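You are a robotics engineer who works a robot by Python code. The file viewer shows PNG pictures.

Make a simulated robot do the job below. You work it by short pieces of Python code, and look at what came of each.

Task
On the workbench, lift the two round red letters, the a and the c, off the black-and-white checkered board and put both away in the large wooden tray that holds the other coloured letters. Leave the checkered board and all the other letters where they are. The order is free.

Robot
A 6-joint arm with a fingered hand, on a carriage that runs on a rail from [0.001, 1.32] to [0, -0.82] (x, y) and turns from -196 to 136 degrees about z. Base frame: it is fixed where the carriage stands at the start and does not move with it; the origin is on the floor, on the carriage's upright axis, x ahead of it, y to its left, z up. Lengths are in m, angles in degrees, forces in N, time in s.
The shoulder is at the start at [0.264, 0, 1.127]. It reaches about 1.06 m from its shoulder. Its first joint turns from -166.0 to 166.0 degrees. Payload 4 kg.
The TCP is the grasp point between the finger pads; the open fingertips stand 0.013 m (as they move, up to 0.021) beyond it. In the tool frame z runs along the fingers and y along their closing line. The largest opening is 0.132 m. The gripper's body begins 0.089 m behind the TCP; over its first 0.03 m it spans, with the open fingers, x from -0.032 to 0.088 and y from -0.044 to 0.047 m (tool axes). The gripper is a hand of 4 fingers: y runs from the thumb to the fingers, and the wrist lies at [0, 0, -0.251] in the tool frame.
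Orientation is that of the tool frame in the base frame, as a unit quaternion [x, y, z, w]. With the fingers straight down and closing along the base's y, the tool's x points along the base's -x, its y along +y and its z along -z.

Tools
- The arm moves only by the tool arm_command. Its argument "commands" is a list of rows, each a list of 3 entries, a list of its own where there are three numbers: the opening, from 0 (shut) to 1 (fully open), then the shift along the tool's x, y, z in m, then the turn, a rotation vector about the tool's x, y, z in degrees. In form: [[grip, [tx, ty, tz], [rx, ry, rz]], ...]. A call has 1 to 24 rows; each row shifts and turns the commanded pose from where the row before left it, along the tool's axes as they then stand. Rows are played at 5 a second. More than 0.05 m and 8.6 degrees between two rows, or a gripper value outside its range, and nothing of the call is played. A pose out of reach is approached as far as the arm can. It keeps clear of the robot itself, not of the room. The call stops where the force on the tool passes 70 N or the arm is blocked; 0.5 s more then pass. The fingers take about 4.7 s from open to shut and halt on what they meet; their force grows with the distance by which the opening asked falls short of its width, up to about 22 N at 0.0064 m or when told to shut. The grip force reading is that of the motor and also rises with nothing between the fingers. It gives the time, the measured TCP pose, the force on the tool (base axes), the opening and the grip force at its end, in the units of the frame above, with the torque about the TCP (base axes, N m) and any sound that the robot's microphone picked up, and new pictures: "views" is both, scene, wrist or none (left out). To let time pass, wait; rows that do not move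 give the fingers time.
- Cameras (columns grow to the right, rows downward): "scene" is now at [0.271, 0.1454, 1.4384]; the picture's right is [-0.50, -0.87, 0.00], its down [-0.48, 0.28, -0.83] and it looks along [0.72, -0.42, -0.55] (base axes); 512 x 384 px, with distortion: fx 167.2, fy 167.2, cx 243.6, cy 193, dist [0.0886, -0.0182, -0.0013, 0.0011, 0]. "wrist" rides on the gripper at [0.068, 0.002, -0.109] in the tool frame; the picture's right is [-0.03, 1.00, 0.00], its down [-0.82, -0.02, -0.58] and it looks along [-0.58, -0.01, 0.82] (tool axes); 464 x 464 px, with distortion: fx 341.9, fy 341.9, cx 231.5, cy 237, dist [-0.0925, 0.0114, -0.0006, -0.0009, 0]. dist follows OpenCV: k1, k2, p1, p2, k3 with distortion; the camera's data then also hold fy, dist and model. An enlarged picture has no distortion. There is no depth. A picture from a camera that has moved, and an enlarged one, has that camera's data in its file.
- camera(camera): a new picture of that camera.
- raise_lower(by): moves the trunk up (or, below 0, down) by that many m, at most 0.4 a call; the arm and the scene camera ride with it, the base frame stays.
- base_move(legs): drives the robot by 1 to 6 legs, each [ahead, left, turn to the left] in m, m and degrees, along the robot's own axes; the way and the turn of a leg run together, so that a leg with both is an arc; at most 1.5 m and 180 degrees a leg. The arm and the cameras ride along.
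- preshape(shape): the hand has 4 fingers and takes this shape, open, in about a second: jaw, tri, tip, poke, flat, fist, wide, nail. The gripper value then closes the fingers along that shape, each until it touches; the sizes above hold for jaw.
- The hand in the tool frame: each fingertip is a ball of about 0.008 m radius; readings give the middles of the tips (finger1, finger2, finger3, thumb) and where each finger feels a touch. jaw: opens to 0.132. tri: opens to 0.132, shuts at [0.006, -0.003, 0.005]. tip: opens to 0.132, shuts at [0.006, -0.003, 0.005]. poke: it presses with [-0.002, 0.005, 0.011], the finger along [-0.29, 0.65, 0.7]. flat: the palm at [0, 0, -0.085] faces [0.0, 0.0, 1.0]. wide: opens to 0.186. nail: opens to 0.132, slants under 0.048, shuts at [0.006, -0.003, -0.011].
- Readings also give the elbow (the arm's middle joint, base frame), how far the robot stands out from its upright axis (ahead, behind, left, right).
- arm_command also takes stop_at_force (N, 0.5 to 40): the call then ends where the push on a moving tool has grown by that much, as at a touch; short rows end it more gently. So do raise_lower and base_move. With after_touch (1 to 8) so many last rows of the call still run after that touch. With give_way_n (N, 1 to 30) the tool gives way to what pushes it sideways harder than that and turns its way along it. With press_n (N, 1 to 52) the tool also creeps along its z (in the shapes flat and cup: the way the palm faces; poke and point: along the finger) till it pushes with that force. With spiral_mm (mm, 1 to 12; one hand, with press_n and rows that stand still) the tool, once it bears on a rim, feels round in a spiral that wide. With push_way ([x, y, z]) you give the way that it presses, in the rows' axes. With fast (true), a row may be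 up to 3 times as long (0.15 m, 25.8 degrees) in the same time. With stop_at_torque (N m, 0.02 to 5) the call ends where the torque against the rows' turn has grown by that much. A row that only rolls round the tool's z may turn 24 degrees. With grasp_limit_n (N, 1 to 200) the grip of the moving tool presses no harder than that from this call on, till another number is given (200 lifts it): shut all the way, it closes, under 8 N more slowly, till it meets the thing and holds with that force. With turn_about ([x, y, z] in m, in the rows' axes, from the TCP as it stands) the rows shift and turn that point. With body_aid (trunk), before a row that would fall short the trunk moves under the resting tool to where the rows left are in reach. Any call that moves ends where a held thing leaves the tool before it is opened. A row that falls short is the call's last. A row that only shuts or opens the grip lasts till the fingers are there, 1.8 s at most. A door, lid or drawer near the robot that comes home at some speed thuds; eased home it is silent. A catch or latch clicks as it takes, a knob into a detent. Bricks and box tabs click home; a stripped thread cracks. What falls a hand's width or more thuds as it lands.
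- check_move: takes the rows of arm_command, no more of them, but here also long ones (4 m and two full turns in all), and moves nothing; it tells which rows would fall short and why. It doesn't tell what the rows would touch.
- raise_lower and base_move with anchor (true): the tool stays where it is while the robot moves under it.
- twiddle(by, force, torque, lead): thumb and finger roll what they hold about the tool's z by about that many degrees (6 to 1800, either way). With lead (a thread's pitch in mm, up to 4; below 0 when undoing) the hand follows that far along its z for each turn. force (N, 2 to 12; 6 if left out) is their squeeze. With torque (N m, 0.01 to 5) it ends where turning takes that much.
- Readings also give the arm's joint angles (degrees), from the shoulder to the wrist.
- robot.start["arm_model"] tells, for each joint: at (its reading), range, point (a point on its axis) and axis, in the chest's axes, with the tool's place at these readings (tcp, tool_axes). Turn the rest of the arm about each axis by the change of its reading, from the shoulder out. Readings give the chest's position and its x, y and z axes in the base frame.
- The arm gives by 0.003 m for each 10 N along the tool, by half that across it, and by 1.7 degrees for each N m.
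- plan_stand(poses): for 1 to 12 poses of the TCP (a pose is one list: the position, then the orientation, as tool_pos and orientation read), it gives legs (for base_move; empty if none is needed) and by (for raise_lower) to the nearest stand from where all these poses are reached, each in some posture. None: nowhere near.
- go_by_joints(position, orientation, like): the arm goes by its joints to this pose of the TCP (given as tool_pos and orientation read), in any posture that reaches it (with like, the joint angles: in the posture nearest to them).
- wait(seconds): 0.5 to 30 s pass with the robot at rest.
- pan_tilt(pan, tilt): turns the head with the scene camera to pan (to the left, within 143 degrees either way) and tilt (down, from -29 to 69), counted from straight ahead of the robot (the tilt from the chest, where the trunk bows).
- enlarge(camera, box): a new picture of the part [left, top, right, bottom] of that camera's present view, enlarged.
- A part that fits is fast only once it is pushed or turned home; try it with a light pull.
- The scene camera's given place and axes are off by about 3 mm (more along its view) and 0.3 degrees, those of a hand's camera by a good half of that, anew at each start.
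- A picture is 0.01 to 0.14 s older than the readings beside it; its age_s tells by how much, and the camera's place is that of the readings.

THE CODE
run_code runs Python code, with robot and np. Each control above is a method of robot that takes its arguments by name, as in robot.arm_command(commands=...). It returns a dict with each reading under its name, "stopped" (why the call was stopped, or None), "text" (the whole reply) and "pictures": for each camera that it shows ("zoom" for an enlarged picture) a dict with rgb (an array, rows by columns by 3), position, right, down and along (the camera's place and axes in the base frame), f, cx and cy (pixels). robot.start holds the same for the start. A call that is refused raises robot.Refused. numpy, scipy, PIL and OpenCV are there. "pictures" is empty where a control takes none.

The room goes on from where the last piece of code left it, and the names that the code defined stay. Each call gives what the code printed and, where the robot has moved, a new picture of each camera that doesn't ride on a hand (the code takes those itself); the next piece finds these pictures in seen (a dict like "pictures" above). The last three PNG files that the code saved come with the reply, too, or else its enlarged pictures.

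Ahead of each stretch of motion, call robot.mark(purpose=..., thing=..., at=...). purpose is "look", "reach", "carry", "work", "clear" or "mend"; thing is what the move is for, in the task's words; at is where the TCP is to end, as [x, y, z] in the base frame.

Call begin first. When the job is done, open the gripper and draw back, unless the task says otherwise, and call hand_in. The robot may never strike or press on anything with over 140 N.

Request:
begin()

```text
The code runs in /workdir/runs/start0.
time: 0.0
tool_pos: [0.3859, -0.6418, 1.1585]
orientation: [0.001, 1.0, 0.0, 0.0]
contact_force: [-0.5, 0.3, 0.0]
moment: [0.0, -0.02, 0.02]
grip_width: 0.1319
grasp_force: 0.0
shape: jaw
fingertips: [[0.018, 0.074, 0.0055], [-0.0174, 0.0737, 0.0054], [-0.0185, -0.0747, 0.0048], [0.0178, -0.0739, 0.0049]]
joint angles: [79.3, 35.2, 0.0, 67.0, 0.0, 77.7, -169.3]
elbow: [0.3177, -0.2719, 1.4502]
trunk travel left (down, up): [-0.443, 0.185]
robot x, y, heading: [-0.0016, -0.001, -0.2]
stands out: [0.432, 0.3, 1.55, 1.05]
chest position: [0.2645, -0.0011, 1.1276]
chest axes: [[1.0, 0.0, 0.0], [0.0, 1.0, 0.0], [0.0, 0.0, 1.0]]
head pan, tilt: [-30.1, 33.5]
at 0 s; pictures: scene
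```

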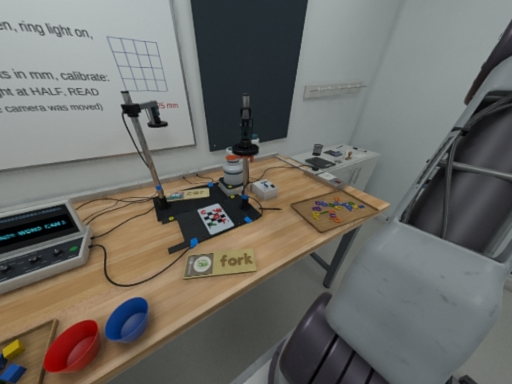

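```python
import json
print({k:v for k,v in robot.start.items() if k not in('pictures','text')})
p=robot.start['pictures']['scene']
print({k:v for k,v in p.items() if k!='rgb'})
from PIL import Image
z1=robot.enlarge(camera='scene',box=[180,185,260,245])
z2=robot.enlarge(camera='scene',box=[280,170,400,260])
z3=robot.enlarge(camera='scene',box=[110,80,330,270])
for i,z in enumerate([z1,z2,z3]):
    q=z['pictures']['zoom']; print({k:v for k,v in q.items() if k!='rgb'}, q['rgb'].shape)
    Image.fromarray(q['rgb']).save(f'z{i}.png')
```

```text
{'stopped': None, 'time': 0.0, 'tool_pos': [0.3859, -0.6418, 1.1585], 'orientation': [0.001, 1.0, 0.0, 0.0], 'contact_force': [-0.5, 0.3, 0.0], 'moment': [0.0, -0.02, 0.02], 'grip_width': 0.1319, 'grasp_force': 0.0, 'shape': 'jaw', 'fingertips': [[0.018, 0.074, 0.0055], [-0.0174, 0.0737, 0.0054], [-0.0185, -0.0747, 0.0048], [0.0178, -0.0739, 0.0049]], 'joint angles': [79.3, 35.2, 0.0, 67.0, 0.0, 77.7, -169.3], 'elbow': [0.3177, -0.2719, 1.4502], 'trunk travel left (down, up)': [-0.443, 0.185], 'robot x, y, heading': [-0.0016, -0.001, -0.2], 'stands out': [0.432, 0.3, 1.55, 1.05], 'chest position': [0.2645, -0.0011, 1.1276], 'chest axes': [[1.0, 0.0, 0.0], [0.0, 1.0, 0.0], [0.0, 0.0, 1.0]], 'head pan, tilt': [-30.1, 33.5], 'arm_model': {'at': [79.26, 35.22, 0.0, 67.05, 0.0, 77.73, -169.26], 'range': [[-164.0, 164.0], [-84.0, 118.0], [0.0, 0.0], [2.0, 147.0], [-164.0, 164.0], [-115.0, 115.0], [-172.0, 172.0]], 'point': [[0.0, 0.0, -0.1625], [0.0, 0.0, 0.0], [0.0137, -0.0721, 0.1039], [0.0516, -0.2724, 0.3233], [0.0751, -0.3963, 0.3368], [0.1217, -0.6418, 0.2825], [0.1217, -0.6418, 0.2125]], 'axis': [[0.0, 0.0, -1.0], [0.9825, 0.1863, 0.0], [0.0, 0.0, 0.0], [0.9825, 0.1863, 0.0], [0.182, -0.9601, -0.2125], [0.9825, 0.1863, 0.0], [0.0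, -0.0001, -1.0]], 'slides': [False, False, False, False, False, False, False], 'tcp': [0.1217, -0.6418, 0.0312], 'tool_axes': [[-1.0, 0.0, 0.0], [0.0, 1.0, -0.0001], [0.0, -0.0001, -1.0]]}}
{'position': array([0.271 , 0.1454, 1.4384]), 'right': array([-0.5014, -0.8652,  0.    ]), 'down': array([-0.4777,  0.2768, -0.8338]), 'along': array([ 0.7214, -0.4181, -0.5521]), 'f': 167.2, 'cx': 243.6, 'cy': 193.0, 'fy': 167.2, 'dist': array([ 0.0886, -0.0182, -0.0013,  0.0011,  0.    ]), 'model': 'radial', 'age_s': 0.041}
{'position': array([0.271 , 0.1454, 1.4384]), 'right': array([-0.5014, -0.8652,  0.    ]), 'down': array([-0.4777,  0.2768, -0.8338]), 'along': array([ 0.7214, -0.4181, -0.5521]), 'f': 1077.8, 'cx': 405.7, 'cy': 51.5, 'age_s': 0.041} (384, 512, 3)
{'position': array([0.271 , 0.1454, 1.4384]), 'right': array([-0.5014, -0.8652,  0.    ]), 'down': array([-0.4777,  0.2768, -0.8338]), 'along': array([ 0.7214, -0.4181, -0.5521]), 'f': 722.9, 'cx': -139.9, 'cy': 98.7, 'age_s': 0.041} (384, 512, 3)
{'position': array([0.271 , 0.1454, 1.4384]), 'right': array([-0.5014, -0.8652,  0.    ]), 'down': array([-0.4777,  0.2768, -0.8338]), 'along': array([ 0.7214, -0.4181, -0.5521]), 'f': 347.8, 'cx': 301.2, 'cy': 226.3, 'age_s': 0.041} (384, 512, 3)
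at 0 s; pictures: z0.png, z1.png, z2.png
```

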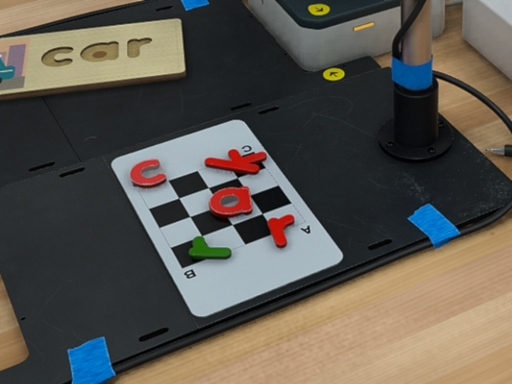

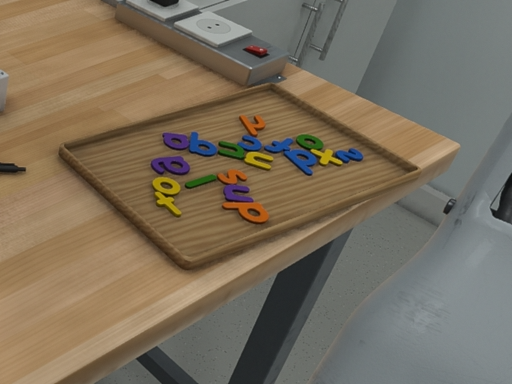

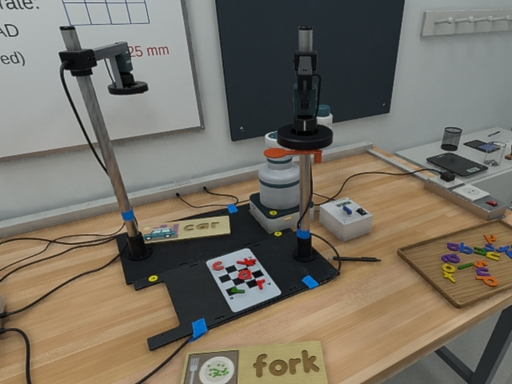

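```python
w=robot.camera(camera='wrist')
q=w['pictures']['wrist']; print({k:v for k,v in q.items() if k!='rgb'})
W0=q
Image.fromarray(q['rgb']).save('w0.png')
S0=robot.camera(camera='scene')['pictures']['scene']
Image.fromarray(S0['rgb']).resize((1536,1152),Image.LANCZOS).save('s0.png')
Z_board0=z1['pictures']['zoom'];Z_tray0=z2['pictures']['zoom'];Z_st0=z3['pictures']['zoom']
z=robot.enlarge(camera='scene',box=[200,85,300,210])['pictures']['zoom'];Z_pole0=z
print({k:v for k,v in z.items() if k!='rgb'})
Image.fromarray(z['rgb']).save('z0.png')
```

```text
{'position': array([ 0.317 , -0.6404,  1.2672]), 'right': array([ 0.0247,  0.9997, -0.0011]), 'down': array([ 0.8157, -0.0196,  0.5782]), 'along': array([ 0.578 , -0.0151, -0.8159]), 'f': 341.9, 'cx': 231.5, 'cy': 237.0, 'fy': 341.9, 'dist': array([-0.0925,  0.0114, -0.0006, -0.0009,  0.    ]), 'model': 'radial', 'age_s': 0.032}
{'position': array([0.271 , 0.1454, 1.4384]), 'right': array([-0.5014, -0.8652,  0.    ]), 'down': array([-0.4777,  0.2768, -0.8338]), 'along': array([ 0.7214, -0.4181, -0.5521]), 'f': 529.0, 'cx': 236.3, 'cy': 330.1, 'age_s': 0.041}
at 0 s; pictures: w0.png, s0.png, z0.png
```

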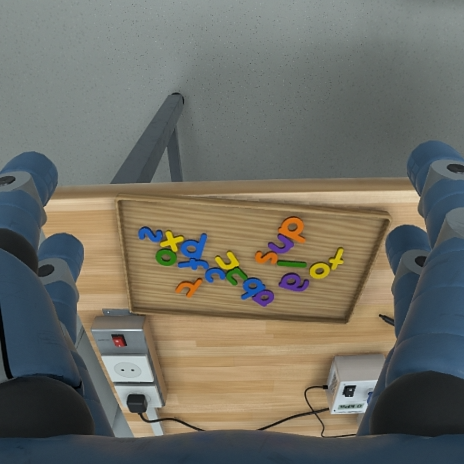

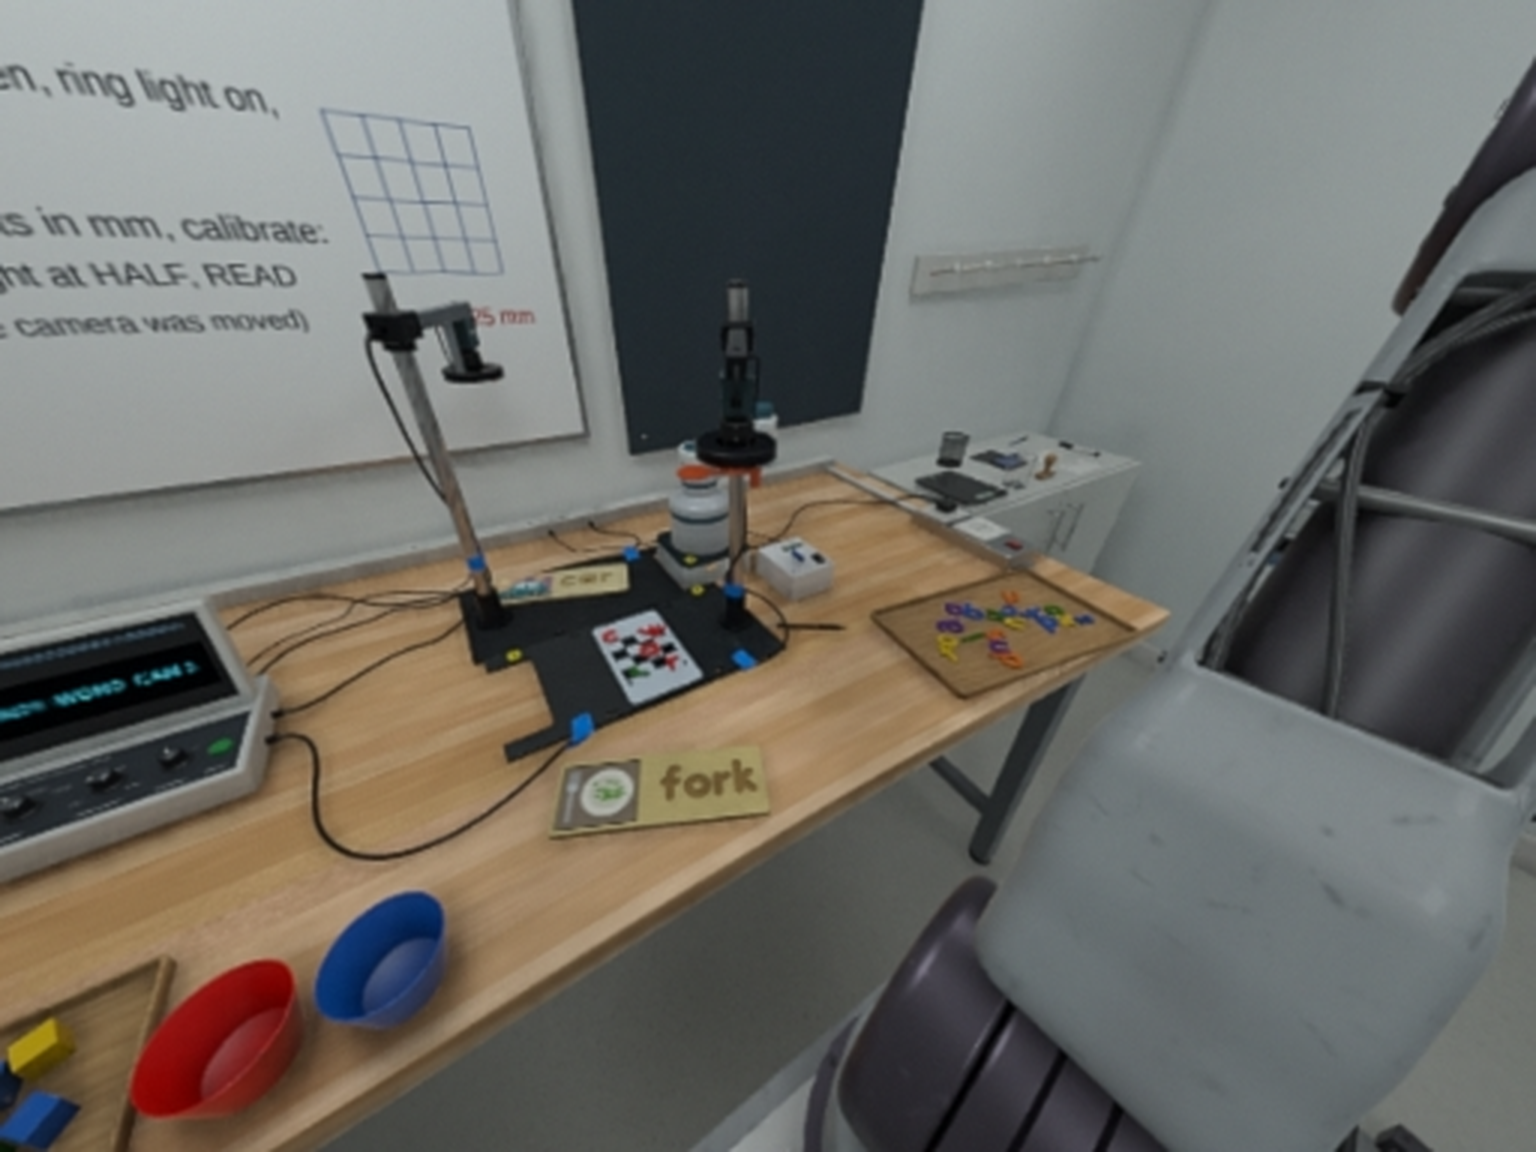

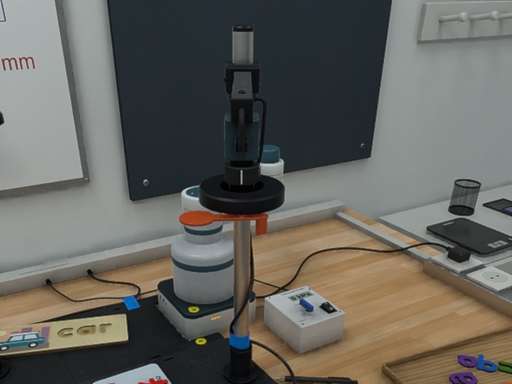

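```python
z=robot.enlarge(camera='wrist',box=[100,140,400,440])['pictures']['zoom'];ZW0=z
print({k:v for k,v in z.items() if k!='rgb'},z['rgb'].shape)
Image.fromarray(z['rgb']).resize((z['rgb'].shape[1]*2,z['rgb'].shape[0]*2),Image.LANCZOS).save('z0.png')
Image.fromarray(Z_tray0['rgb']).resize((1024,768),Image.LANCZOS).save('z1.png')
import cv2
def ray(p,u,v):
    if 'dist' in p and p.get('dist') is not None:
        K=np.array([[p['f'],0,p['cx']],[0,p.get('fy',p['f']),p['cy']],[0,0,1]])
        x,y=cv2.undistortPointsIter(np.array([[[u,v]]],float),K,np.array(p['dist'],float),None,None,(3,100,1e-9))[0,0]
    else:
        x,y=(u-p['cx'])/p['f'],(v-p['cy'])/p['f']
    d=np.array(p['right'])*x+np.array(p['down'])*y+np.array(p['along'])
    return np.array(p['position'],float),d/np.linalg.norm(d)
def onz(p,u,v,z):
    o,d=ray(p,u,v); return o+d*(z-o[2])/d[2]
def tri(*obs):
    A=np.zeros((3,3));b=np.zeros(3);rs=[ray(*o) for o in obs]
    for o,d in rs:
        M=np.eye(3)-np.outer(d,d);A+=M;b+=M@o
    X=np.linalg.solve(A,b)
    return X,[float(np.linalg.norm(np.cross(X-o,d))) for o,d in rs]
def proj(p,X):
    X=np.atleast_2d(X)-np.array(p['position']);R=np.array([p['right'],p['down'],p['along']])
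    c=X@R.T
    K=np.array([[p['f'],0,p['cx']],[0,p.get('fy',p['f']),p['cy']],[0,0,1]])
    d=np.array(p.get('dist',np.zeros(5)),float)
    return cv2.projectPoints(c.reshape(-1,1,3),np.zeros(3),np.zeros(3),K,d)[0].reshape(-1,2)
np.set_printoptions(precision=4,suppress=True)
```

```text
{'position': array([ 0.317 , -0.6404,  1.2672]), 'right': array([ 0.0247,  0.9997, -0.0011]), 'down': array([ 0.8157, -0.0196,  0.5782]), 'along': array([ 0.578 , -0.0151, -0.8159]), 'f': 500.1, 'cx': 201.6, 'cy': 147.2, 'age_s': 0.032} (464, 464, 3)
at 0 s; pictures: z0.png, z1.png
```

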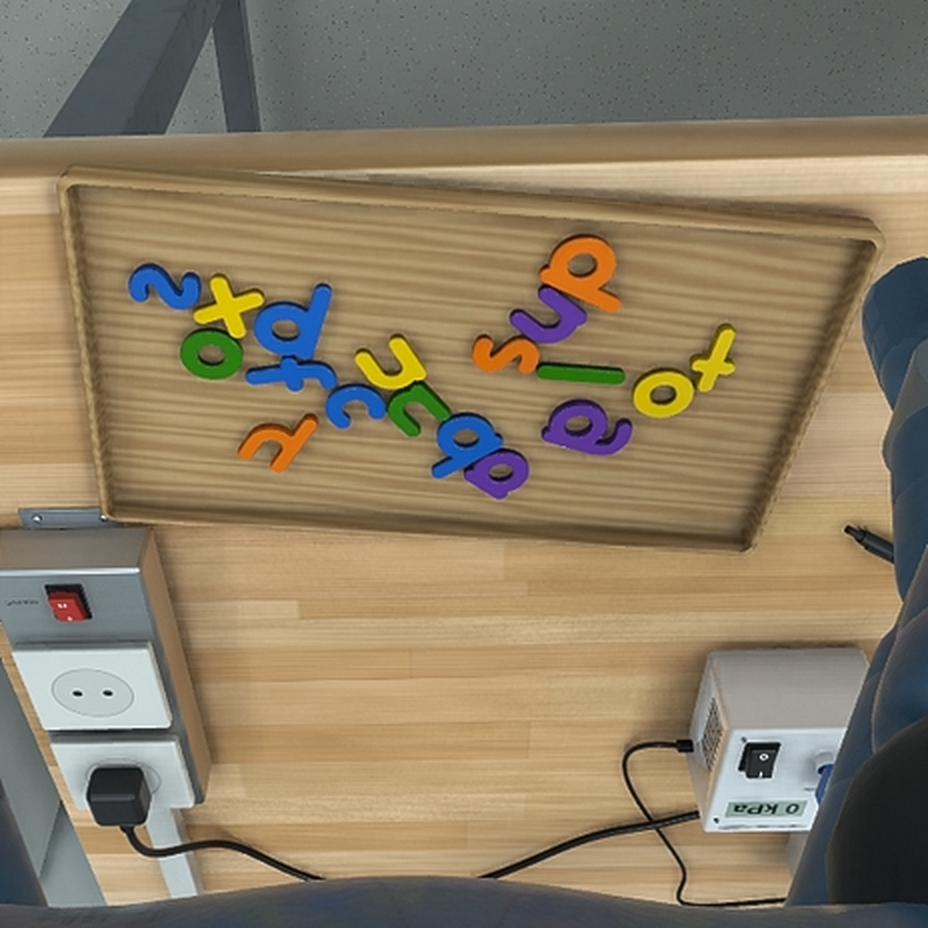

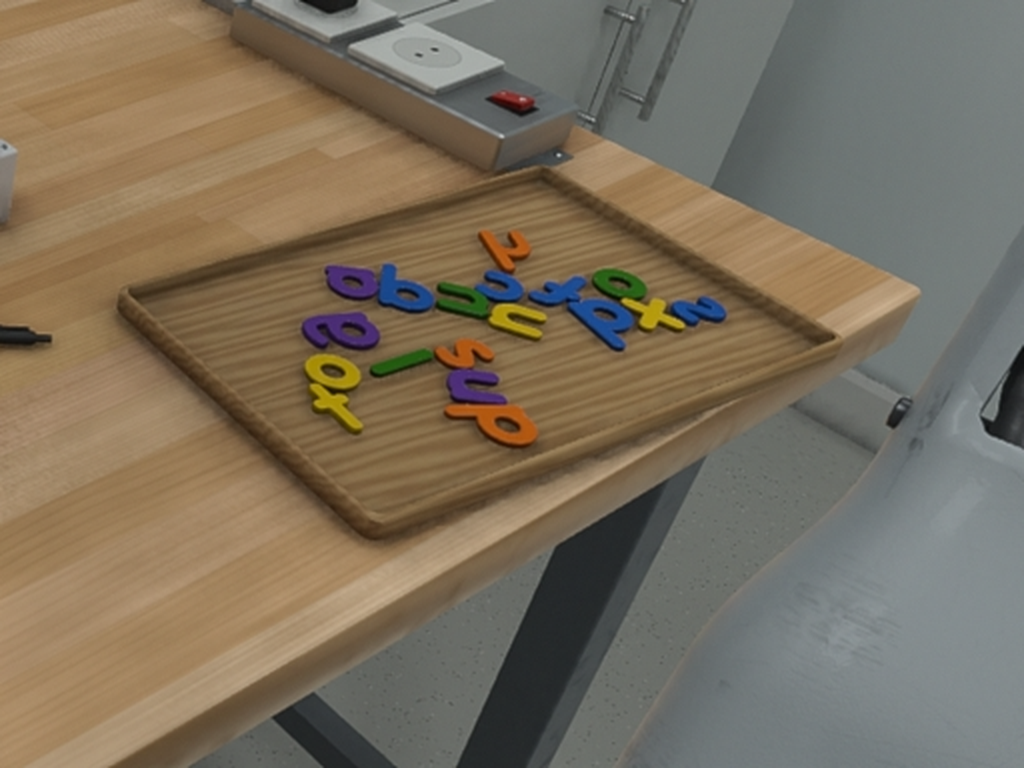

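```python
def h(u,v,s=2): return ((u+.5)/s-.5,(v+.5)/s-.5)
pairs={'green o':((211,355),(619,281)),'yellow o':((664,394),(333,370)),'orange p':((583,265),(508,425)),'green l':((581,375),(402,360)),'x':((228,307),(651,313)),
'corner nearL':((880,237),(375,524)),'corner nearR':((67,180),(838,338)),'corner farR':((107,519),(542,168)),'corner farL':((750,549),(122,293)),'switch':((65,605),(513,99)),'sock':((92,692),(426,51)),'pen':((846,529),(50,338))}
for k,(a,b) in pairs.items():
    print(k,*tri((ZW0,*h(*a)),(Z_tray0,*h(*b))))
```

```text
green o [ 0.6342 -0.7469  0.8688] [0.00017276282208899494, 0.00017276282208902546]
yellow o [ 0.6668 -0.5126  0.8682] [3.334872971391816e-05, 3.334872971397701e-05]
orange p [ 0.5836 -0.5615  0.8679] [0.0006739838670019158, 0.0006739838670019879]
green l [ 0.6527 -0.5571  0.8679] [0.00023882438015825362, 0.00023882438015799753]
x [ 0.6047 -0.7346  0.8675] [0.0005931046822931288, 0.0005931046822930607]
corner nearL [ 0.5676 -0.4262  0.8728] [0.0009701498600795443, 0.000970149860079612]
corner nearR [ 0.5267 -0.7947  0.8774] [0.0006345674064398552, 0.0006345674064398491]
corner farR [ 0.7428 -0.8193  0.8765] [0.0022090672976914747, 0.0022090672976910167]
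corner farL [ 0.7826 -0.4491  0.8746] [3.133575725162278e-05, 3.133575725143795e-05]
switch [ 0.7941 -0.8491  0.8981] [1.7595630115899274e-05, 1.7595630115814503e-05]
sock [ 0.872  -0.848   0.9036] [9.753538733557016e-05, 9.753538733560995e-05]
pen [ 0.7807 -0.3894  0.8627] [0.00037458650585835585, 0.00037458650585823393]
at 0 s; pictures: none, as the robot has not moved
```

```python
for k,uv in {'c':(148,173),'a':(231,201),'k':(237,161),'r':(280,229),'gr':(208,250),'b1':(110,158),'b2':(241,118),'b3':(346,260),'b4':(196,319)}.items():
    print(k,onz(Z_board0,*uv,0.868 if k[0]!='b' else .863))
print('pole2 base',onz(Z_board0,415,137,0.864))
print('pole1 base',onz(Z_st0,138,254,0.864))
for zz in [1.0,1.05,1.1,1.15,1.2,1.25,1.3]:
    print(zz,'ring2',onz(Z_pole0,242,188,zz),'top2',onz(Z_pole0,243,28,zz),'ring1',onz(Z_st0,128,87,zz),'top1',onz(Z_st0,66,28,zz))
z=robot.enlarge(camera='scene',box=[215,88,280,170])['pictures']['zoom'];Z_head2=z
Image.fromarray(z['rgb']).resize((1024,768),Image.LANCZOS).save('z0.png')
z=robot.enlarge(camera='scene',box=[194,200,238,236])['pictures']['zoom'];Z_b1=z
Image.fromarray(z['rgb']).resize((1024,768),Image.LANCZOS).save('z1.png')
z=robot.enlarge(camera='scene',box=[105,80,195,150])['pictures']['zoom'];Z_head1=z
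Image.fromarray(z['rgb']).resize((1024,768),Image.LANCZOS).save('z2.png')
```

```text
c [ 0.9662 -0.0135  0.868 ]
a [ 0.9    -0.0592  0.868 ]
k [ 0.944  -0.0826  0.868 ]
r [ 0.8512 -0.0793  0.868 ]
gr [ 0.8573 -0.0231  0.868 ]
b1 [1.0072 0.0063 0.863 ]
b2 [ 1.0037 -0.1109  0.863 ]
b3 [ 0.8007 -0.11    0.863 ]
b4 [0.8019 0.0081 0.863 ]
pole2 base [ 0.902  -0.2296  0.864 ]
pole1 base [1.1241 0.1546 0.864 ]
1.0 ring2 [ 1.3991 -0.525   1.    ] top2 [ 5.9742 -3.2443  1.    ] ring1 [ 2.607  -0.0518  1.    ] top1 [7.8887 0.1978 1.    ]
1.05 ring2 [ 1.2704 -0.4486  1.05  ] top2 [ 5.3237 -2.8577  1.05  ] ring1 [ 2.3406 -0.0293  1.05  ] top1 [7.0199 0.1918 1.05  ]
1.1 ring2 [ 1.1418 -0.3721  1.1   ] top2 [ 4.6733 -2.4711  1.1   ] ring1 [ 2.0742 -0.0068  1.1   ] top1 [6.1511 0.1859 1.1   ]
1.15 ring2 [ 1.0131 -0.2956  1.15  ] top2 [ 4.0228 -2.0845  1.15  ] ring1 [1.8078 0.0157 1.15  ] top1 [5.2823 0.1799 1.15  ]
1.2 ring2 [ 0.8844 -0.2192  1.2   ] top2 [ 3.3724 -1.6979  1.2   ] ring1 [1.5413 0.0382 1.2   ] top1 [4.4135 0.1739 1.2   ]
1.25 ring2 [ 0.7558 -0.1427  1.25  ] top2 [ 2.7219 -1.3113  1.25  ] ring1 [1.2749 0.0607 1.25  ] top1 [3.5447 0.1679 1.25  ]
1.3 ring2 [ 0.6271 -0.0662  1.3   ] top2 [ 2.0715 -0.9247  1.3   ] ring1 [1.0085 0.0832 1.3   ] top1 [2.6759 0.162  1.3   ]
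at 0 s; pictures: z0.png, z1.png, z2.png
```

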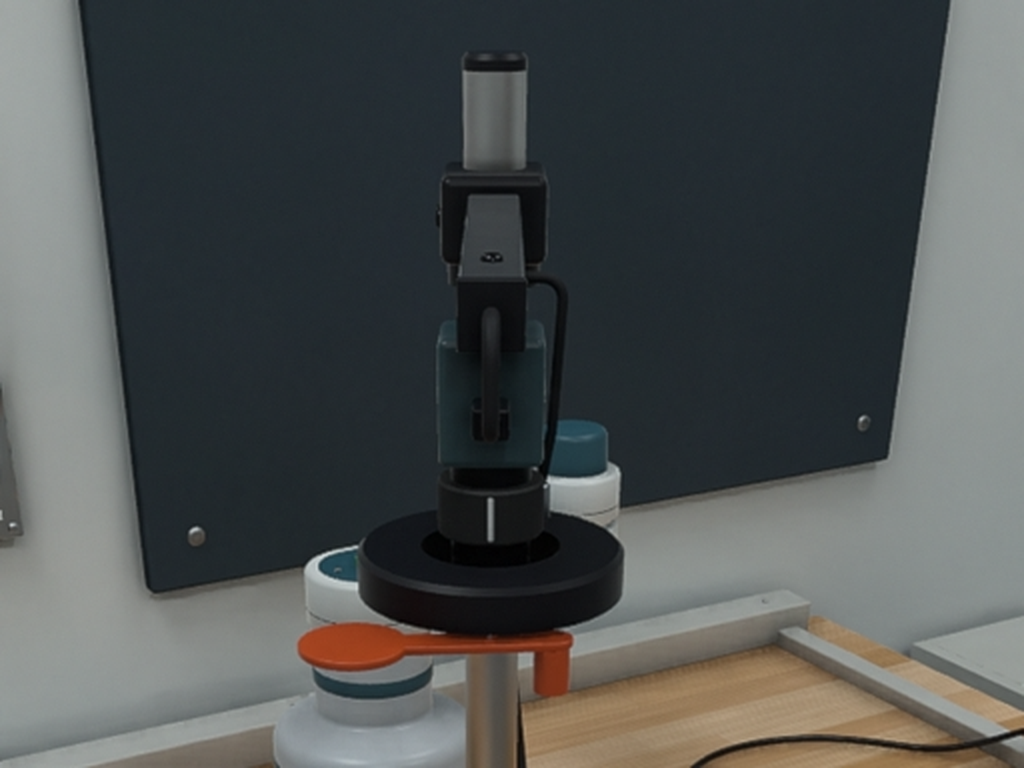

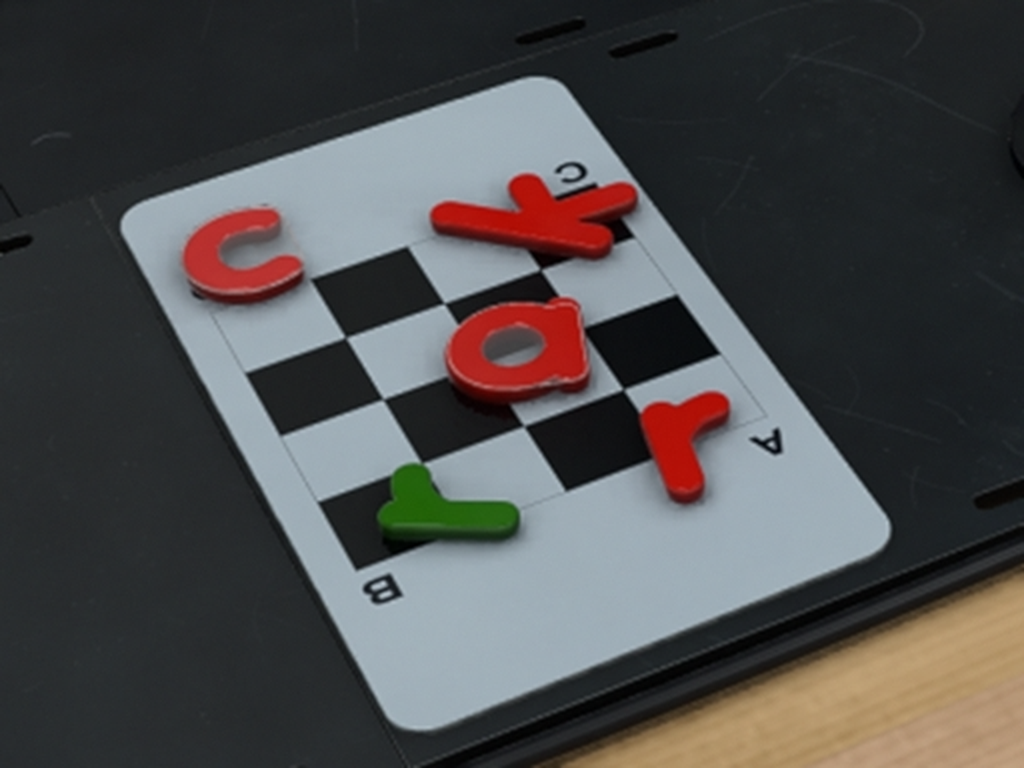

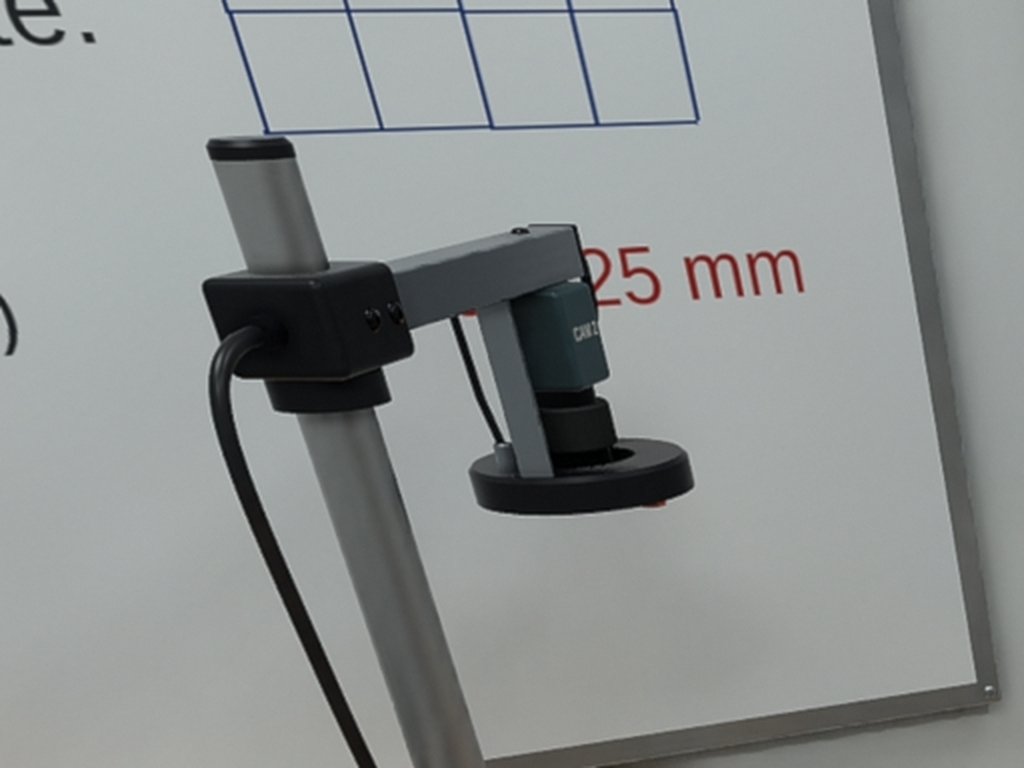

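```python
print({k:v for k,v in Z_head2.items() if k!='rgb'})
cam=np.array(Z_head2['position']);P2=np.array([0.902,-0.2296]);D=np.linalg.norm(P2-cam[:2])
def atdist(p,u,v,r):
    o,d=ray(p,u,v);return o+d*r/np.linalg.norm(d[:2])
print('top',atdist(Z_head2,*h(495,58),D), np.linalg.norm(atdist(Z_head2,*h(463,100),D)-atdist(Z_head2,*h(527,100),D)))
a=atdist(Z_head2,*h(468,195),D-.025);b=atdist(Z_head2,*h(519,195),D-.025);print(a,b,np.linalg.norm(a-b))
c=onz(Z_head2,*h(458,278),a[2]);d=onz(Z_head2,*h(525,278),a[2]);print(c,d,np.linalg.norm(c-d))
s=onz(Z_head2,*h(491,257),a[2]);print('screw',s)
r=np.linalg.norm(s[:2]-cam[:2])
for k,uv in {'ringc':(491,548),'ringL':(358,555),'ringR':(624,555),'capc':(352,645),'capL':(298,647),'capR':(570,640),'handle':(552,695)}.items():
    print(k,atdist(Z_head2,*h(*uv),r))
# bench edge
for uv in [(20,165),(450,160),(900,148)]: print(onz(ZW0,*h(*uv),0.858))
for k,uv in {'fork1':(551,835),'fork2':(769,812),'fork3':(762,745),'fork4':(565,765),'blue':(385,990),'red':(225,1060)}.items(): print(k,onz(S0,*h(*uv,3),0.862))
print(robot.start['text'])
```

```text
{'position': array([0.271 , 0.1454, 1.4384]), 'right': array([-0.5014, -0.8652,  0.    ]), 'down': array([-0.4777,  0.2768, -0.8338]), 'along': array([ 0.7214, -0.4181, -0.5521]), 'f': 814.6, 'cx': 237.2, 'cy': 495.3, 'age_s': 0.041}
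top [ 0.9021 -0.2294  1.3908] 0.025380424562808358
[ 0.8858 -0.2078  1.3455] [ 0.8755 -0.2251  1.3455] 0.02010730018776994
[ 0.7357 -0.118   1.3455] [ 0.7255 -0.1356  1.3455] 0.020423805232726747
screw [ 0.7619 -0.1451  1.3455]
ringc [ 0.7616 -0.1456  1.2498]
ringL [ 0.7841 -0.1039  1.2478]
ringR [ 0.7359 -0.1852  1.2481]
capc [ 0.7856 -0.1007  1.2142]
capL [ 0.7938 -0.0828  1.2142]
capR [ 0.7461 -0.1703  1.2159]
handle [ 0.7494 -0.1652  1.1941]
[ 0.5295 -0.8224  0.858 ]
[ 0.5317 -0.6249  0.858 ]
[ 0.5306 -0.4208  0.858 ]
fork1 [0.6659 0.1589 0.862 ]
fork2 [ 0.5603 -0.0743  0.862 ]
fork3 [ 0.6457 -0.1199  0.862 ]
fork4 [0.7514 0.1218 0.862 ]
blue [0.6001 0.3174 0.862 ]
red [0.615  0.4268 0.862 ]
time: 0.0
tool_pos: [0.3859, -0.6418, 1.1585]
orientation: [0.001, 1.0, 0.0, 0.0]
contact_force: [-0.5, 0.3, 0.0]
moment: [0.0, -0.02, 0.02]
grip_width: 0.1319
grasp_force: 0.0
shape: jaw
fingertips: [[0.018, 0.074, 0.0055], [-0.0174, 0.0737, 0.0054], [-0.0185, -0.0747, 0.0048], [0.0178, -0.0739, 0.0049]]
joint angles: [79.3, 35.2, 0.0, 67.0, 0.0, 77.7, -169.3]
elbow: [0.3177, -0.2719, 1.4502]
trunk travel left (down, up): [-0.443, 0.185]
robot x, y, heading: [-0.0016, -0.001, -0.2]
stands out: [0.432, 0.3, 1.55, 1.05]
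chest position: [0.2645, -0.0011, 1.1276]
chest axes: [[1.0, 0.0, 0.0], [0.0, 1.0, 0.0], [0.0, 0.0, 1.0]]
head pan, tilt: [-30.1, 33.5]
at 0 s; pictures: none, as the robot has not moved
```

```python
from scipy.spatial.transform import Rotation as Rot
from scipy.optimize import least_squares
AM=robot.start['arm_model']
IDX=[0,1,3,4,5,6]
def fk(q7,chest):
    R=np.eye(3);t=np.zeros(3);pts=[]
    for i in range(7):
        p=np.array(AM['point'][i]);a=np.array(AM['axis'][i])
        pts.append(R@p+t)
        if np.linalg.norm(a)<.5: continue
        Ri=Rot.from_rotvec(a/np.linalg.norm(a)*np.radians(q7[i]-AM['at'][i])).as_matrix()
        t=t+R@(p-Ri@p);R=R@Ri
    return np.array(pts)+chest,R@np.array(AM['tcp'])+t+chest,R@np.array(AM['tool_axes']).T
def ik(pos,Rm,chest,q0=None):
    q0=np.array(q0 if q0 is not None else [20,45,0,55,0,80,0],float)
    def f(x):
        q=np.zeros(7);q[IDX]=x;_,p,R=fk(q,chest)
        return np.r_[(p-pos),0.3*Rot.from_matrix(R@Rm.T).as_rotvec()]
    lo=np.array([AM['range'][i][0] for i in IDX]);hi=np.array([AM['range'][i][1] for i in IDX]);lo[2]=12;lo[5]=-400;hi[5]=400
    s=least_squares(f,np.clip(q0[IDX],lo+.01,hi-.01),bounds=(lo,hi));q=np.zeros(7);q[IDX]=s.x
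    return q,np.linalg.norm(s.fun)
def Rdown(yaw): return Rot.from_euler('z',yaw,degrees=True).as_matrix()@np.diag([-1,1,-1.])
def circ(c,r,n=24): return np.array([[c[0]+r*np.cos(t),c[1]+r*np.sin(t),c[2]] for t in np.linspace(0,2*np.pi,n,endpoint=False)])
OB=np.vstack([circ((.762,-.146,1.233),.048),circ((.745,-.08,1.23),.02),circ((.715,-.145,1.21),.008),[[.73,-.127,1.345],[.73,-.127,1.3]]]+[circ((.902,-.23,z),.014,8) for z in np.arange(.87,1.4,.02)])
def segd(P,a,b):
    t=np.clip((P-a)@(b-a)/((b-a)@(b-a)),0,1);return np.linalg.norm(P-a-t[:,None]*(b-a),axis=1).min()
def clr(q,chest):
    p,t,R=fk(q,chest);return [segd(OB,p[1],p[3]),min(segd(OB,p[3],p[4]),segd(OB,p[4],p[5])),segd(OB,p[5],t)]
for ys in [0.1,0.15,0.2,0.3]:
  for zs in [1.127,1.0,0.93,0.88,0.83]:
    ch=np.array([.2645,ys,zs]);out=[]
    for P in [(.9,-.059,.868),(.9,-.059,.92),(.966,-.0135,.9),(.605,-.48,.90),(.595,-.52,.90)]:
        q,e=ik(np.array(P),Rdown(90),ch);out.append(f"J3 {q[3]:.0f} J5 {q[5]:.0f} e{e*1000:.0f} c{clr(q,ch)[1]:.3f}")
    print(ys,zs,' | '.join(out))
# upper arm thickness
p,t,R=fk(AM['at'],np.array(robot.start['chest position']))
def raysegd(o,d,a,b):
    return min(np.linalg.norm(np.cross(a+(b-a)*s-o,d)) for s in np.linspace(0,1,100))
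for uv in [(1205,650),(1310,440),(1400,305),(1470,170),(1530,65)]:
    print(raysegd(*ray(S0,*h(*uv,3)),p[1],p[3]))
for yaw in [0,90,-90,180]: print(yaw,ik(np.array((.9,-.059,.868)),Rdown(yaw),np.array([.2645,.15,.9]))[0])
```

```text
0.1 1.127 J3 82 J5 45 e0 c0.043 | J3 82 J5 50 e0 c0.058 | J3 67 J5 56 e0 c0.094 | J3 78 J5 51 e0 c0.265 | J3 70 J5 55 e0 c0.285
0.1 1.0 J3 80 J5 58 e0 c0.041 | J3 77 J5 64 e0 c0.040 | J3 62 J5 69 e0 c0.081 | J3 74 J5 64 e0 c0.257 | J3 65 J5 68 e0 c0.276
0.1 0.93 J3 76 J5 66 e0 c0.055 | J3 71 J5 72 e0 c0.040 | J3 56 J5 78 e0 c0.087 | J3 68 J5 72 e0 c0.257 | J3 59 J5 76 e0 c0.274
0.1 0.88 J3 71 J5 72 e0 c0.071 | J3 65 J5 79 e0 c0.049 | J3 49 J5 85 e0 c0.100 | J3 63 J5 79 e0 c0.257 | J3 53 J5 83 e0 c0.276
0.1 0.83 J3 66 J5 79 e0 c0.089 | J3 58 J5 87 e0 c0.063 | J3 40 J5 93 e0 c0.121 | J3 56 J5 86 e0 c0.260 | J3 44 J5 91 e0 c0.283
0.15 1.127 J3 79 J5 47 e0 c0.050 | J3 79 J5 52 e0 c0.061 | J3 64 J5 58 e0 c0.103 | J3 66 J5 57 e0 c0.254 | J3 55 J5 63 e0 c0.270
0.15 1.0 J3 76 J5 60 e0 c0.054 | J3 73 J5 65 e0 c0.049 | J3 59 J5 71 e0 c0.095 | J3 60 J5 70 e0 c0.249 | J3 49 J5 76 e0 c0.266
0.15 0.93 J3 72 J5 68 e0 c0.068 | J3 67 J5 74 e0 c0.051 | J3 52 J5 79 e0 c0.103 | J3 54 J5 79 e0 c0.248 | J3 40 J5 85 e0 c0.269
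0.15 0.88 J3 67 J5 74 e0 c0.082 | J3 61 J5 81 e0 c0.060 | J3 45 J5 87 e0 c0.116 | J3 47 J5 86 e0 c0.251 | J3 29 J5 95 e0 c0.279
0.15 0.83 J3 62 J5 81 e0 c0.099 | J3 53 J5 89 e0 c0.074 | J3 34 J5 96 e0 c0.137 | J3 37 J5 95 e0 c0.260 | J3 12 J5 106 e7 c0.300
0.2 1.127 J3 74 J5 50 e0 c0.058 | J3 74 J5 54 e0 c0.065 | J3 60 J5 60 e0 c0.111 | J3 49 J5 66 e0 c0.243 | J3 31 J5 75 e0 c0.258
0.2 1.0 J3 72 J5 62 e0 c0.066 | J3 68 J5 68 e0 c0.058 | J3 54 J5 73 e0 c0.109 | J3 42 J5 79 e0 c0.241 | J3 12 J5 94 e2 c0.271
0.2 0.93 J3 67 J5 70 e0 c0.081 | J3 62 J5 76 e0 c0.063 | J3 47 J5 82 e0 c0.119 | J3 31 J5 90 e0 c0.247 | J3 12 J5 98 e14 c0.278
0.2 0.88 J3 62 J5 76 e0 c0.094 | J3 56 J5 84 e0 c0.072 | J3 39 J5 90 e0 c0.133 | J3 12 J5 103 e3 c0.266 | J3 12 J5 100 e26 c0.285
0.2 0.83 J3 56 J5 83 e0 c0.110 | J3 47 J5 92 e0 c0.085 | J3 22 J5 102 e0 c0.159 | J3 12 J5 105 e17 c0.272 | J3 12 J5 101 e40 c0.291
0.3 1.127 J3 61 J5 57 e0 c0.078 | J3 61 J5 61 e0 c0.075 | J3 46 J5 68 e0 c0.131 | J3 12 J5 81 e36 c0.231 | J3 12 J5 78 e62 c0.247
0.3 1.0 J3 58 J5 69 e0 c0.094 | J3 54 J5 75 e0 c0.078 | J3 38 J5 81 e0 c0.140 | J3 12 J5 88 e46 c0.241 | J3 12 J5 85 e71 c0.258
0.3 0.93 J3 52 J5 77 e0 c0.109 | J3 46 J5 84 e0 c0.087 | J3 24 J5 94 e0 c0.159 | J3 12 J5 92 e58 c0.248 | J3 12 J5 88 e83 c0.265
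0.3 0.88 J3 46 J5 84 e0 c0.122 | J3 36 J5 93 e0 c0.099 | J3 12 J5 102 e8 c0.175 | J3 12 J5 93 e69 c0.253 | J3 12 J5 90 e93 c0.272
0.3 0.83 J3 36 J5 92 e0 c0.138 | J3 12 J5 109 e1 c0.120 | J3 12 J5 104 e23 c0.180 | J3 12 J5 95 e82 c0.259 | J3 12 J5 92 e106 c0.278
0.03253519405499237
0.04384545984430042
0.04503093914937675
0.05067913859823722
0.06088452823154625
0 [  18.2034   39.3893    0.       69.3631    0.0011   71.2532 -108.2038]
90 [ 18.2015  39.3911   0.      69.3599   0.0011  71.2547 161.7982]
-90 [ 18.2024  39.3857   0.      69.3696   0.0011  71.2504 -18.2028]
180 [18.2005 39.3875  0.     69.3663  0.0011 71.2518 71.7992]
at 0 s; pictures: none, as the robot has not moved
```

```python
def topview(p,z,x0,x1,y0,y1,res,grid=0.01):
    xs=np.arange(x1,x0,-res);ys=np.arange(y1,y0,-res)
    X,Y=np.meshgrid(xs,ys,indexing='ij')
    uv=proj(p,np.c_[X.ravel(),Y.ravel(),np.full(X.size,z)]).reshape(*X.shape,2).astype(np.float32)
    im=cv2.remap(np.ascontiguousarray(p['rgb']),uv[...,0],uv[...,1],cv2.INTER_CUBIC)
    if grid:
        ov=im.copy()
        for x in np.arange(np.ceil(x0/grid)*grid,x1,grid):
            r=int(round((x1-x)/res));cv2.line(ov,(0,r),(im.shape[1],r),(0,255,255),1)
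        for y in np.arange(np.ceil(y0/grid)*grid,y1,grid):
            c=int(round((y1-y)/res));cv2.line(ov,(c,0),(c,im.shape[0]),(0,255,255),1)
        im=cv2.addWeighted(im,.8,ov,.2,0)
        for x in np.arange(np.ceil(x0/grid)*grid,x1,grid):
            cv2.putText(im,f'{x:.2f}',(2,int(round((x1-x)/res))+4),0,.38,(255,255,0),1)
        for y in np.arange(np.ceil(y0/grid)*grid,y1,grid):
            cv2.putText(im,f'{y:.2f}',(int(round((y1-y)/res))-16,12),0,.36,(255,255,0),1)
    return im
Image.fromarray(topview(Z_b1,.868,.79,1.02,-.13,.03,.00025)).save('z0.png')
Image.fromarray(topview(ZW0,.868,.5,.82,-.85,-.38,.0005,.02)).save('z1.png')
```

```text
at 0 s; pictures: z0.png, z1.png
```

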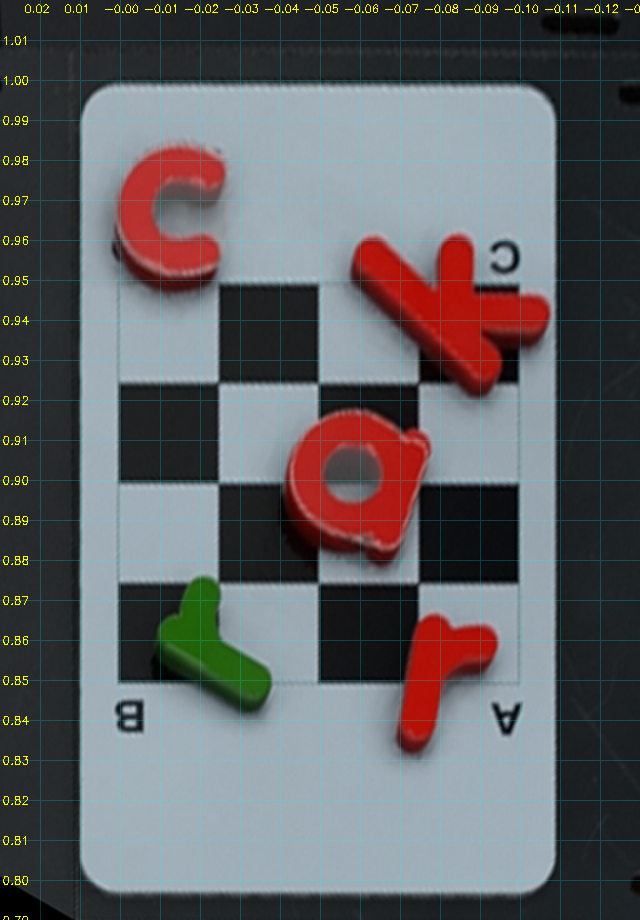

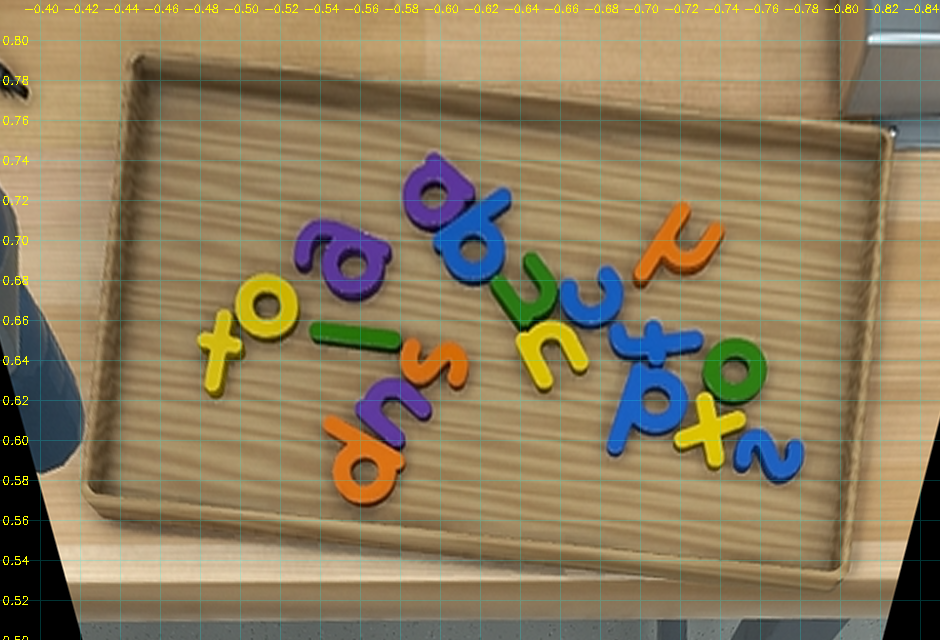

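```python
robot.mark(purpose='reach',thing='red letter a',at=[0.895,-0.057,0.87])
r=robot.base_move(legs=[[0,0.33,0]])
print(r['text'])
S1=r['pictures']['scene']
def zoomat(cam,p,X,w):
    u,v=proj(p,np.array(X))[0];a=.75 if cam=='scene' else 1
    return robot.enlarge(camera=cam,box=[int(u-w/2),int(v-w*a/2),int(u+w/2),int(v+w*a/2)])['pictures']['zoom']
def sv(p,n,s=2):
    im=p['rgb'] if isinstance(p,dict) else p
    Image.fromarray(im).resize((im.shape[1]*s,im.shape[0]*s),Image.LANCZOS).save(n)
Z_head2b=zoomat('scene',S1,(.8,-.16,1.29),90);sv(Z_head2b,'z0.png')
Z_b2=zoomat('scene',S1,(.9,-.05,.868),50);sv(Z_b2,'z1.png')
```

```text
time: 2.3
tool_pos: [0.3883, -0.3109, 1.1587]
orientation: [-0.002, 1.0, 0.0, 0.0]
contact_force: [-0.2, 0.4, 0.2]
moment: [0.0, -0.01, 0.0]
grip_width: 0.1319
grasp_force: 0.0
shape: jaw
fingertips: [[0.018, 0.074, 0.0055], [-0.0174, 0.0737, 0.0054], [-0.0185, -0.0747, 0.0048], [0.0178, -0.0739, 0.0049]]
joint angles: [79.3, 35.2, 0.0, 67.1, 0.0, 77.7, -169.3]
elbow: [0.317, 0.0586, 1.4504]
trunk travel left (down, up): [-0.443, 0.185]
robot x, y, heading: [-0.0011, 0.3293, 0.6]
stands out: [0.432, 0.3, 1.221, 1.38]
chest position: [0.2648, 0.3313, 1.1269]
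chest axes: [[1.0, 0.0036, -0.0001], [-0.0036, 1.0, 0.0], [0.0001, 0.0, 1.0]]
head pan, tilt: [-30.1, 33.5]
at 2 s; pictures: scene, z0.png, z1.png
```

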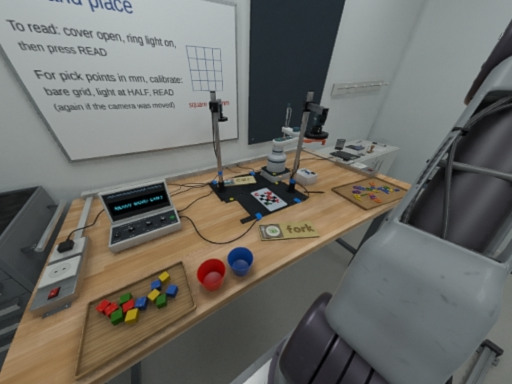

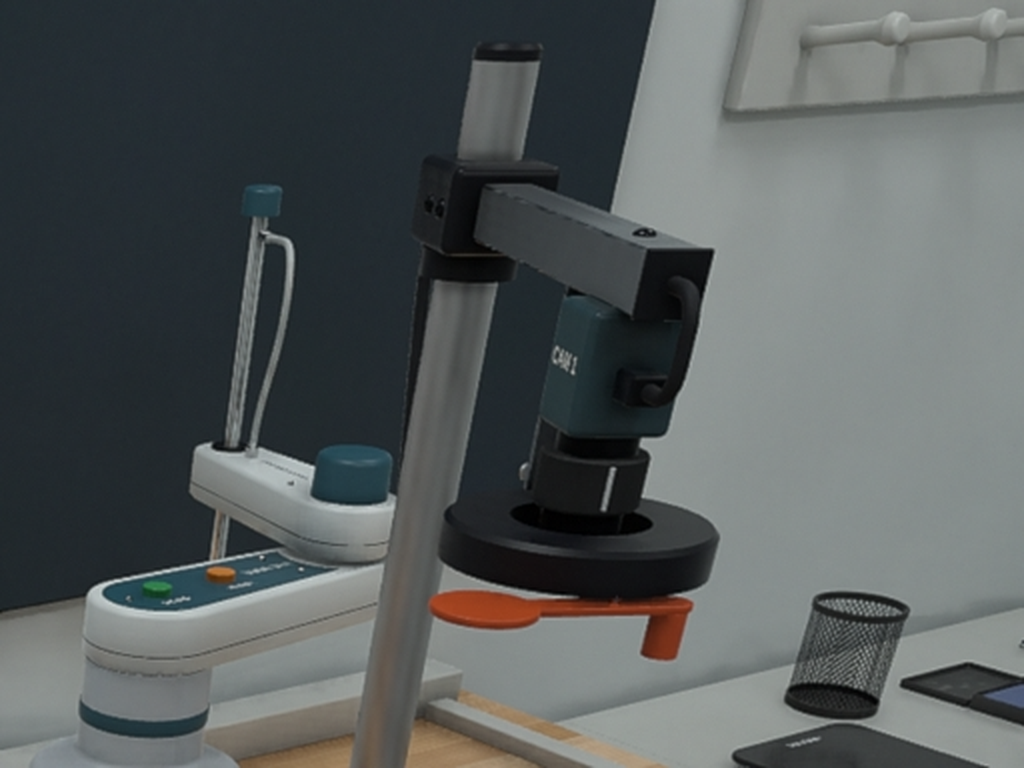

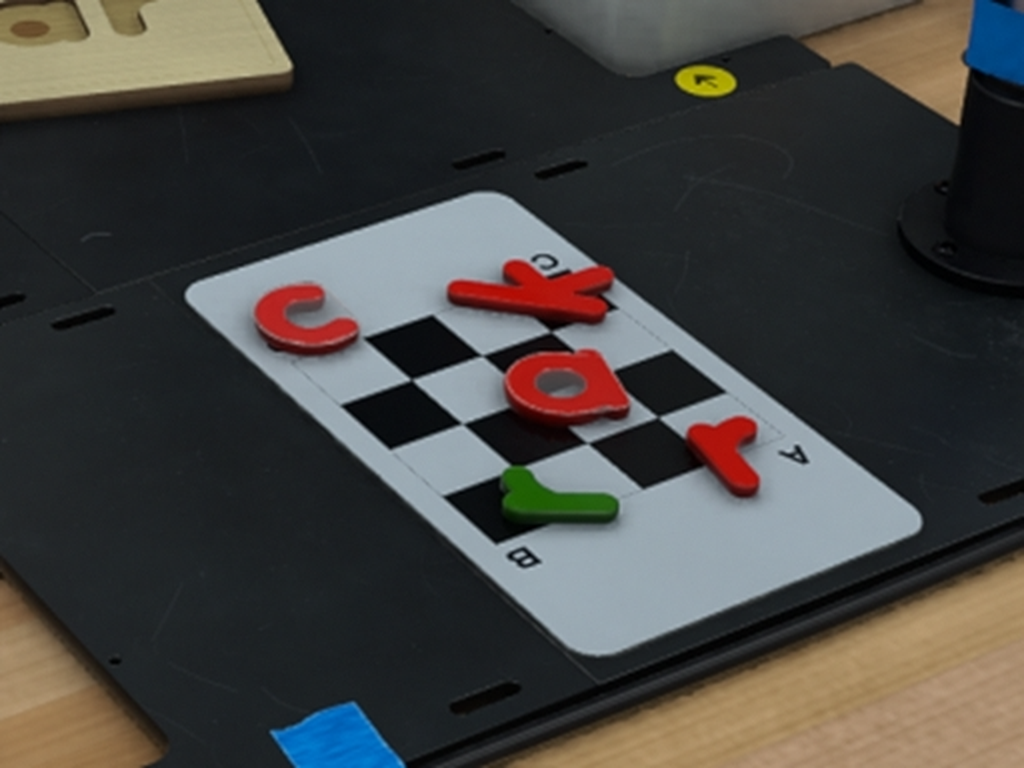

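```python
for k,(a,b) in {'top':((495,57),(508,47)),'screw':((491,257),(645,232)),'barendR':((525,278),(714,249)),'ring':((491,548),(582,519)),'cap':((352,643),(486,606)),'handle':((552,690),(659,653))}.items():
    print(k,*tri((Z_head2,*h(*a)),(Z_head2b,*h(*b))))
for k,(a,b) in {'g1':((346,338),(413,381)),'g2':((384,400),(462,425)),'g3':((524,426),(588,443)),'g4':((625,389),(658,416)),'g5':((445,303),(482,355)),'g6':((248,373),(343,406)),'g7':((678,296),(673,350)),'a':((513,345),(560,382)),'grtip':((507,514),(609,504))}.items():
    print(k,*tri((Z_b1,*h(*a)),(Z_b2,*h(*b))))
```

```text
top [ 0.8962 -0.2259  1.3915] [9.877517568095403e-05, 9.877517568113323e-05]
screw [ 0.7435 -0.1343  1.3488] [0.00013244314136900363, 0.0001324431413690847]
barendR [ 0.711  -0.1267  1.3481] [0.0002648651713483065, 0.0002648651713482642]
ring [ 0.7425 -0.1341  1.2574] [0.00023773192476368664, 0.0002377319247635306]
cap [ 0.724  -0.0713  1.2414] [0.0002509669636269545, 0.00025096696362670006]
handle [ 0.6968 -0.1309  1.2231] [0.00022313259984224143, 0.00022313259984207813]
g1 [ 0.9217 -0.0241  0.8695] [0.0004345718260967684, 0.00043457182609693806]
g2 [ 0.8982 -0.0246  0.8682] [0.00028314933710963384, 0.00028314933710973456]
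g3 [ 0.8722 -0.049   0.8695] [0.0002948353285609132, 0.00029483532856083985]
g4 [ 0.873  -0.0746  0.8689] [8.991047752676937e-05, 8.991047752672606e-05]
g5 [ 0.9228 -0.0494  0.869 ] [0.00020224382109083024, 0.00020224382109091621]
g6 [0.9218 0.0001 0.8692] [0.0004428637709683643, 0.00044286377096829067]
g7 [ 0.8969 -0.0991  0.8691] [0.00014468764761074577, 0.0001446876476106115]
a [ 0.8948 -0.056   0.874 ] [0.00016665150435861046, 0.0001666515043586122]
grtip [ 0.8433 -0.0334  0.8731] [0.0005051602600306975, 0.0005051602600305627]
at 2 s; pictures: none, as the robot has not moved
```

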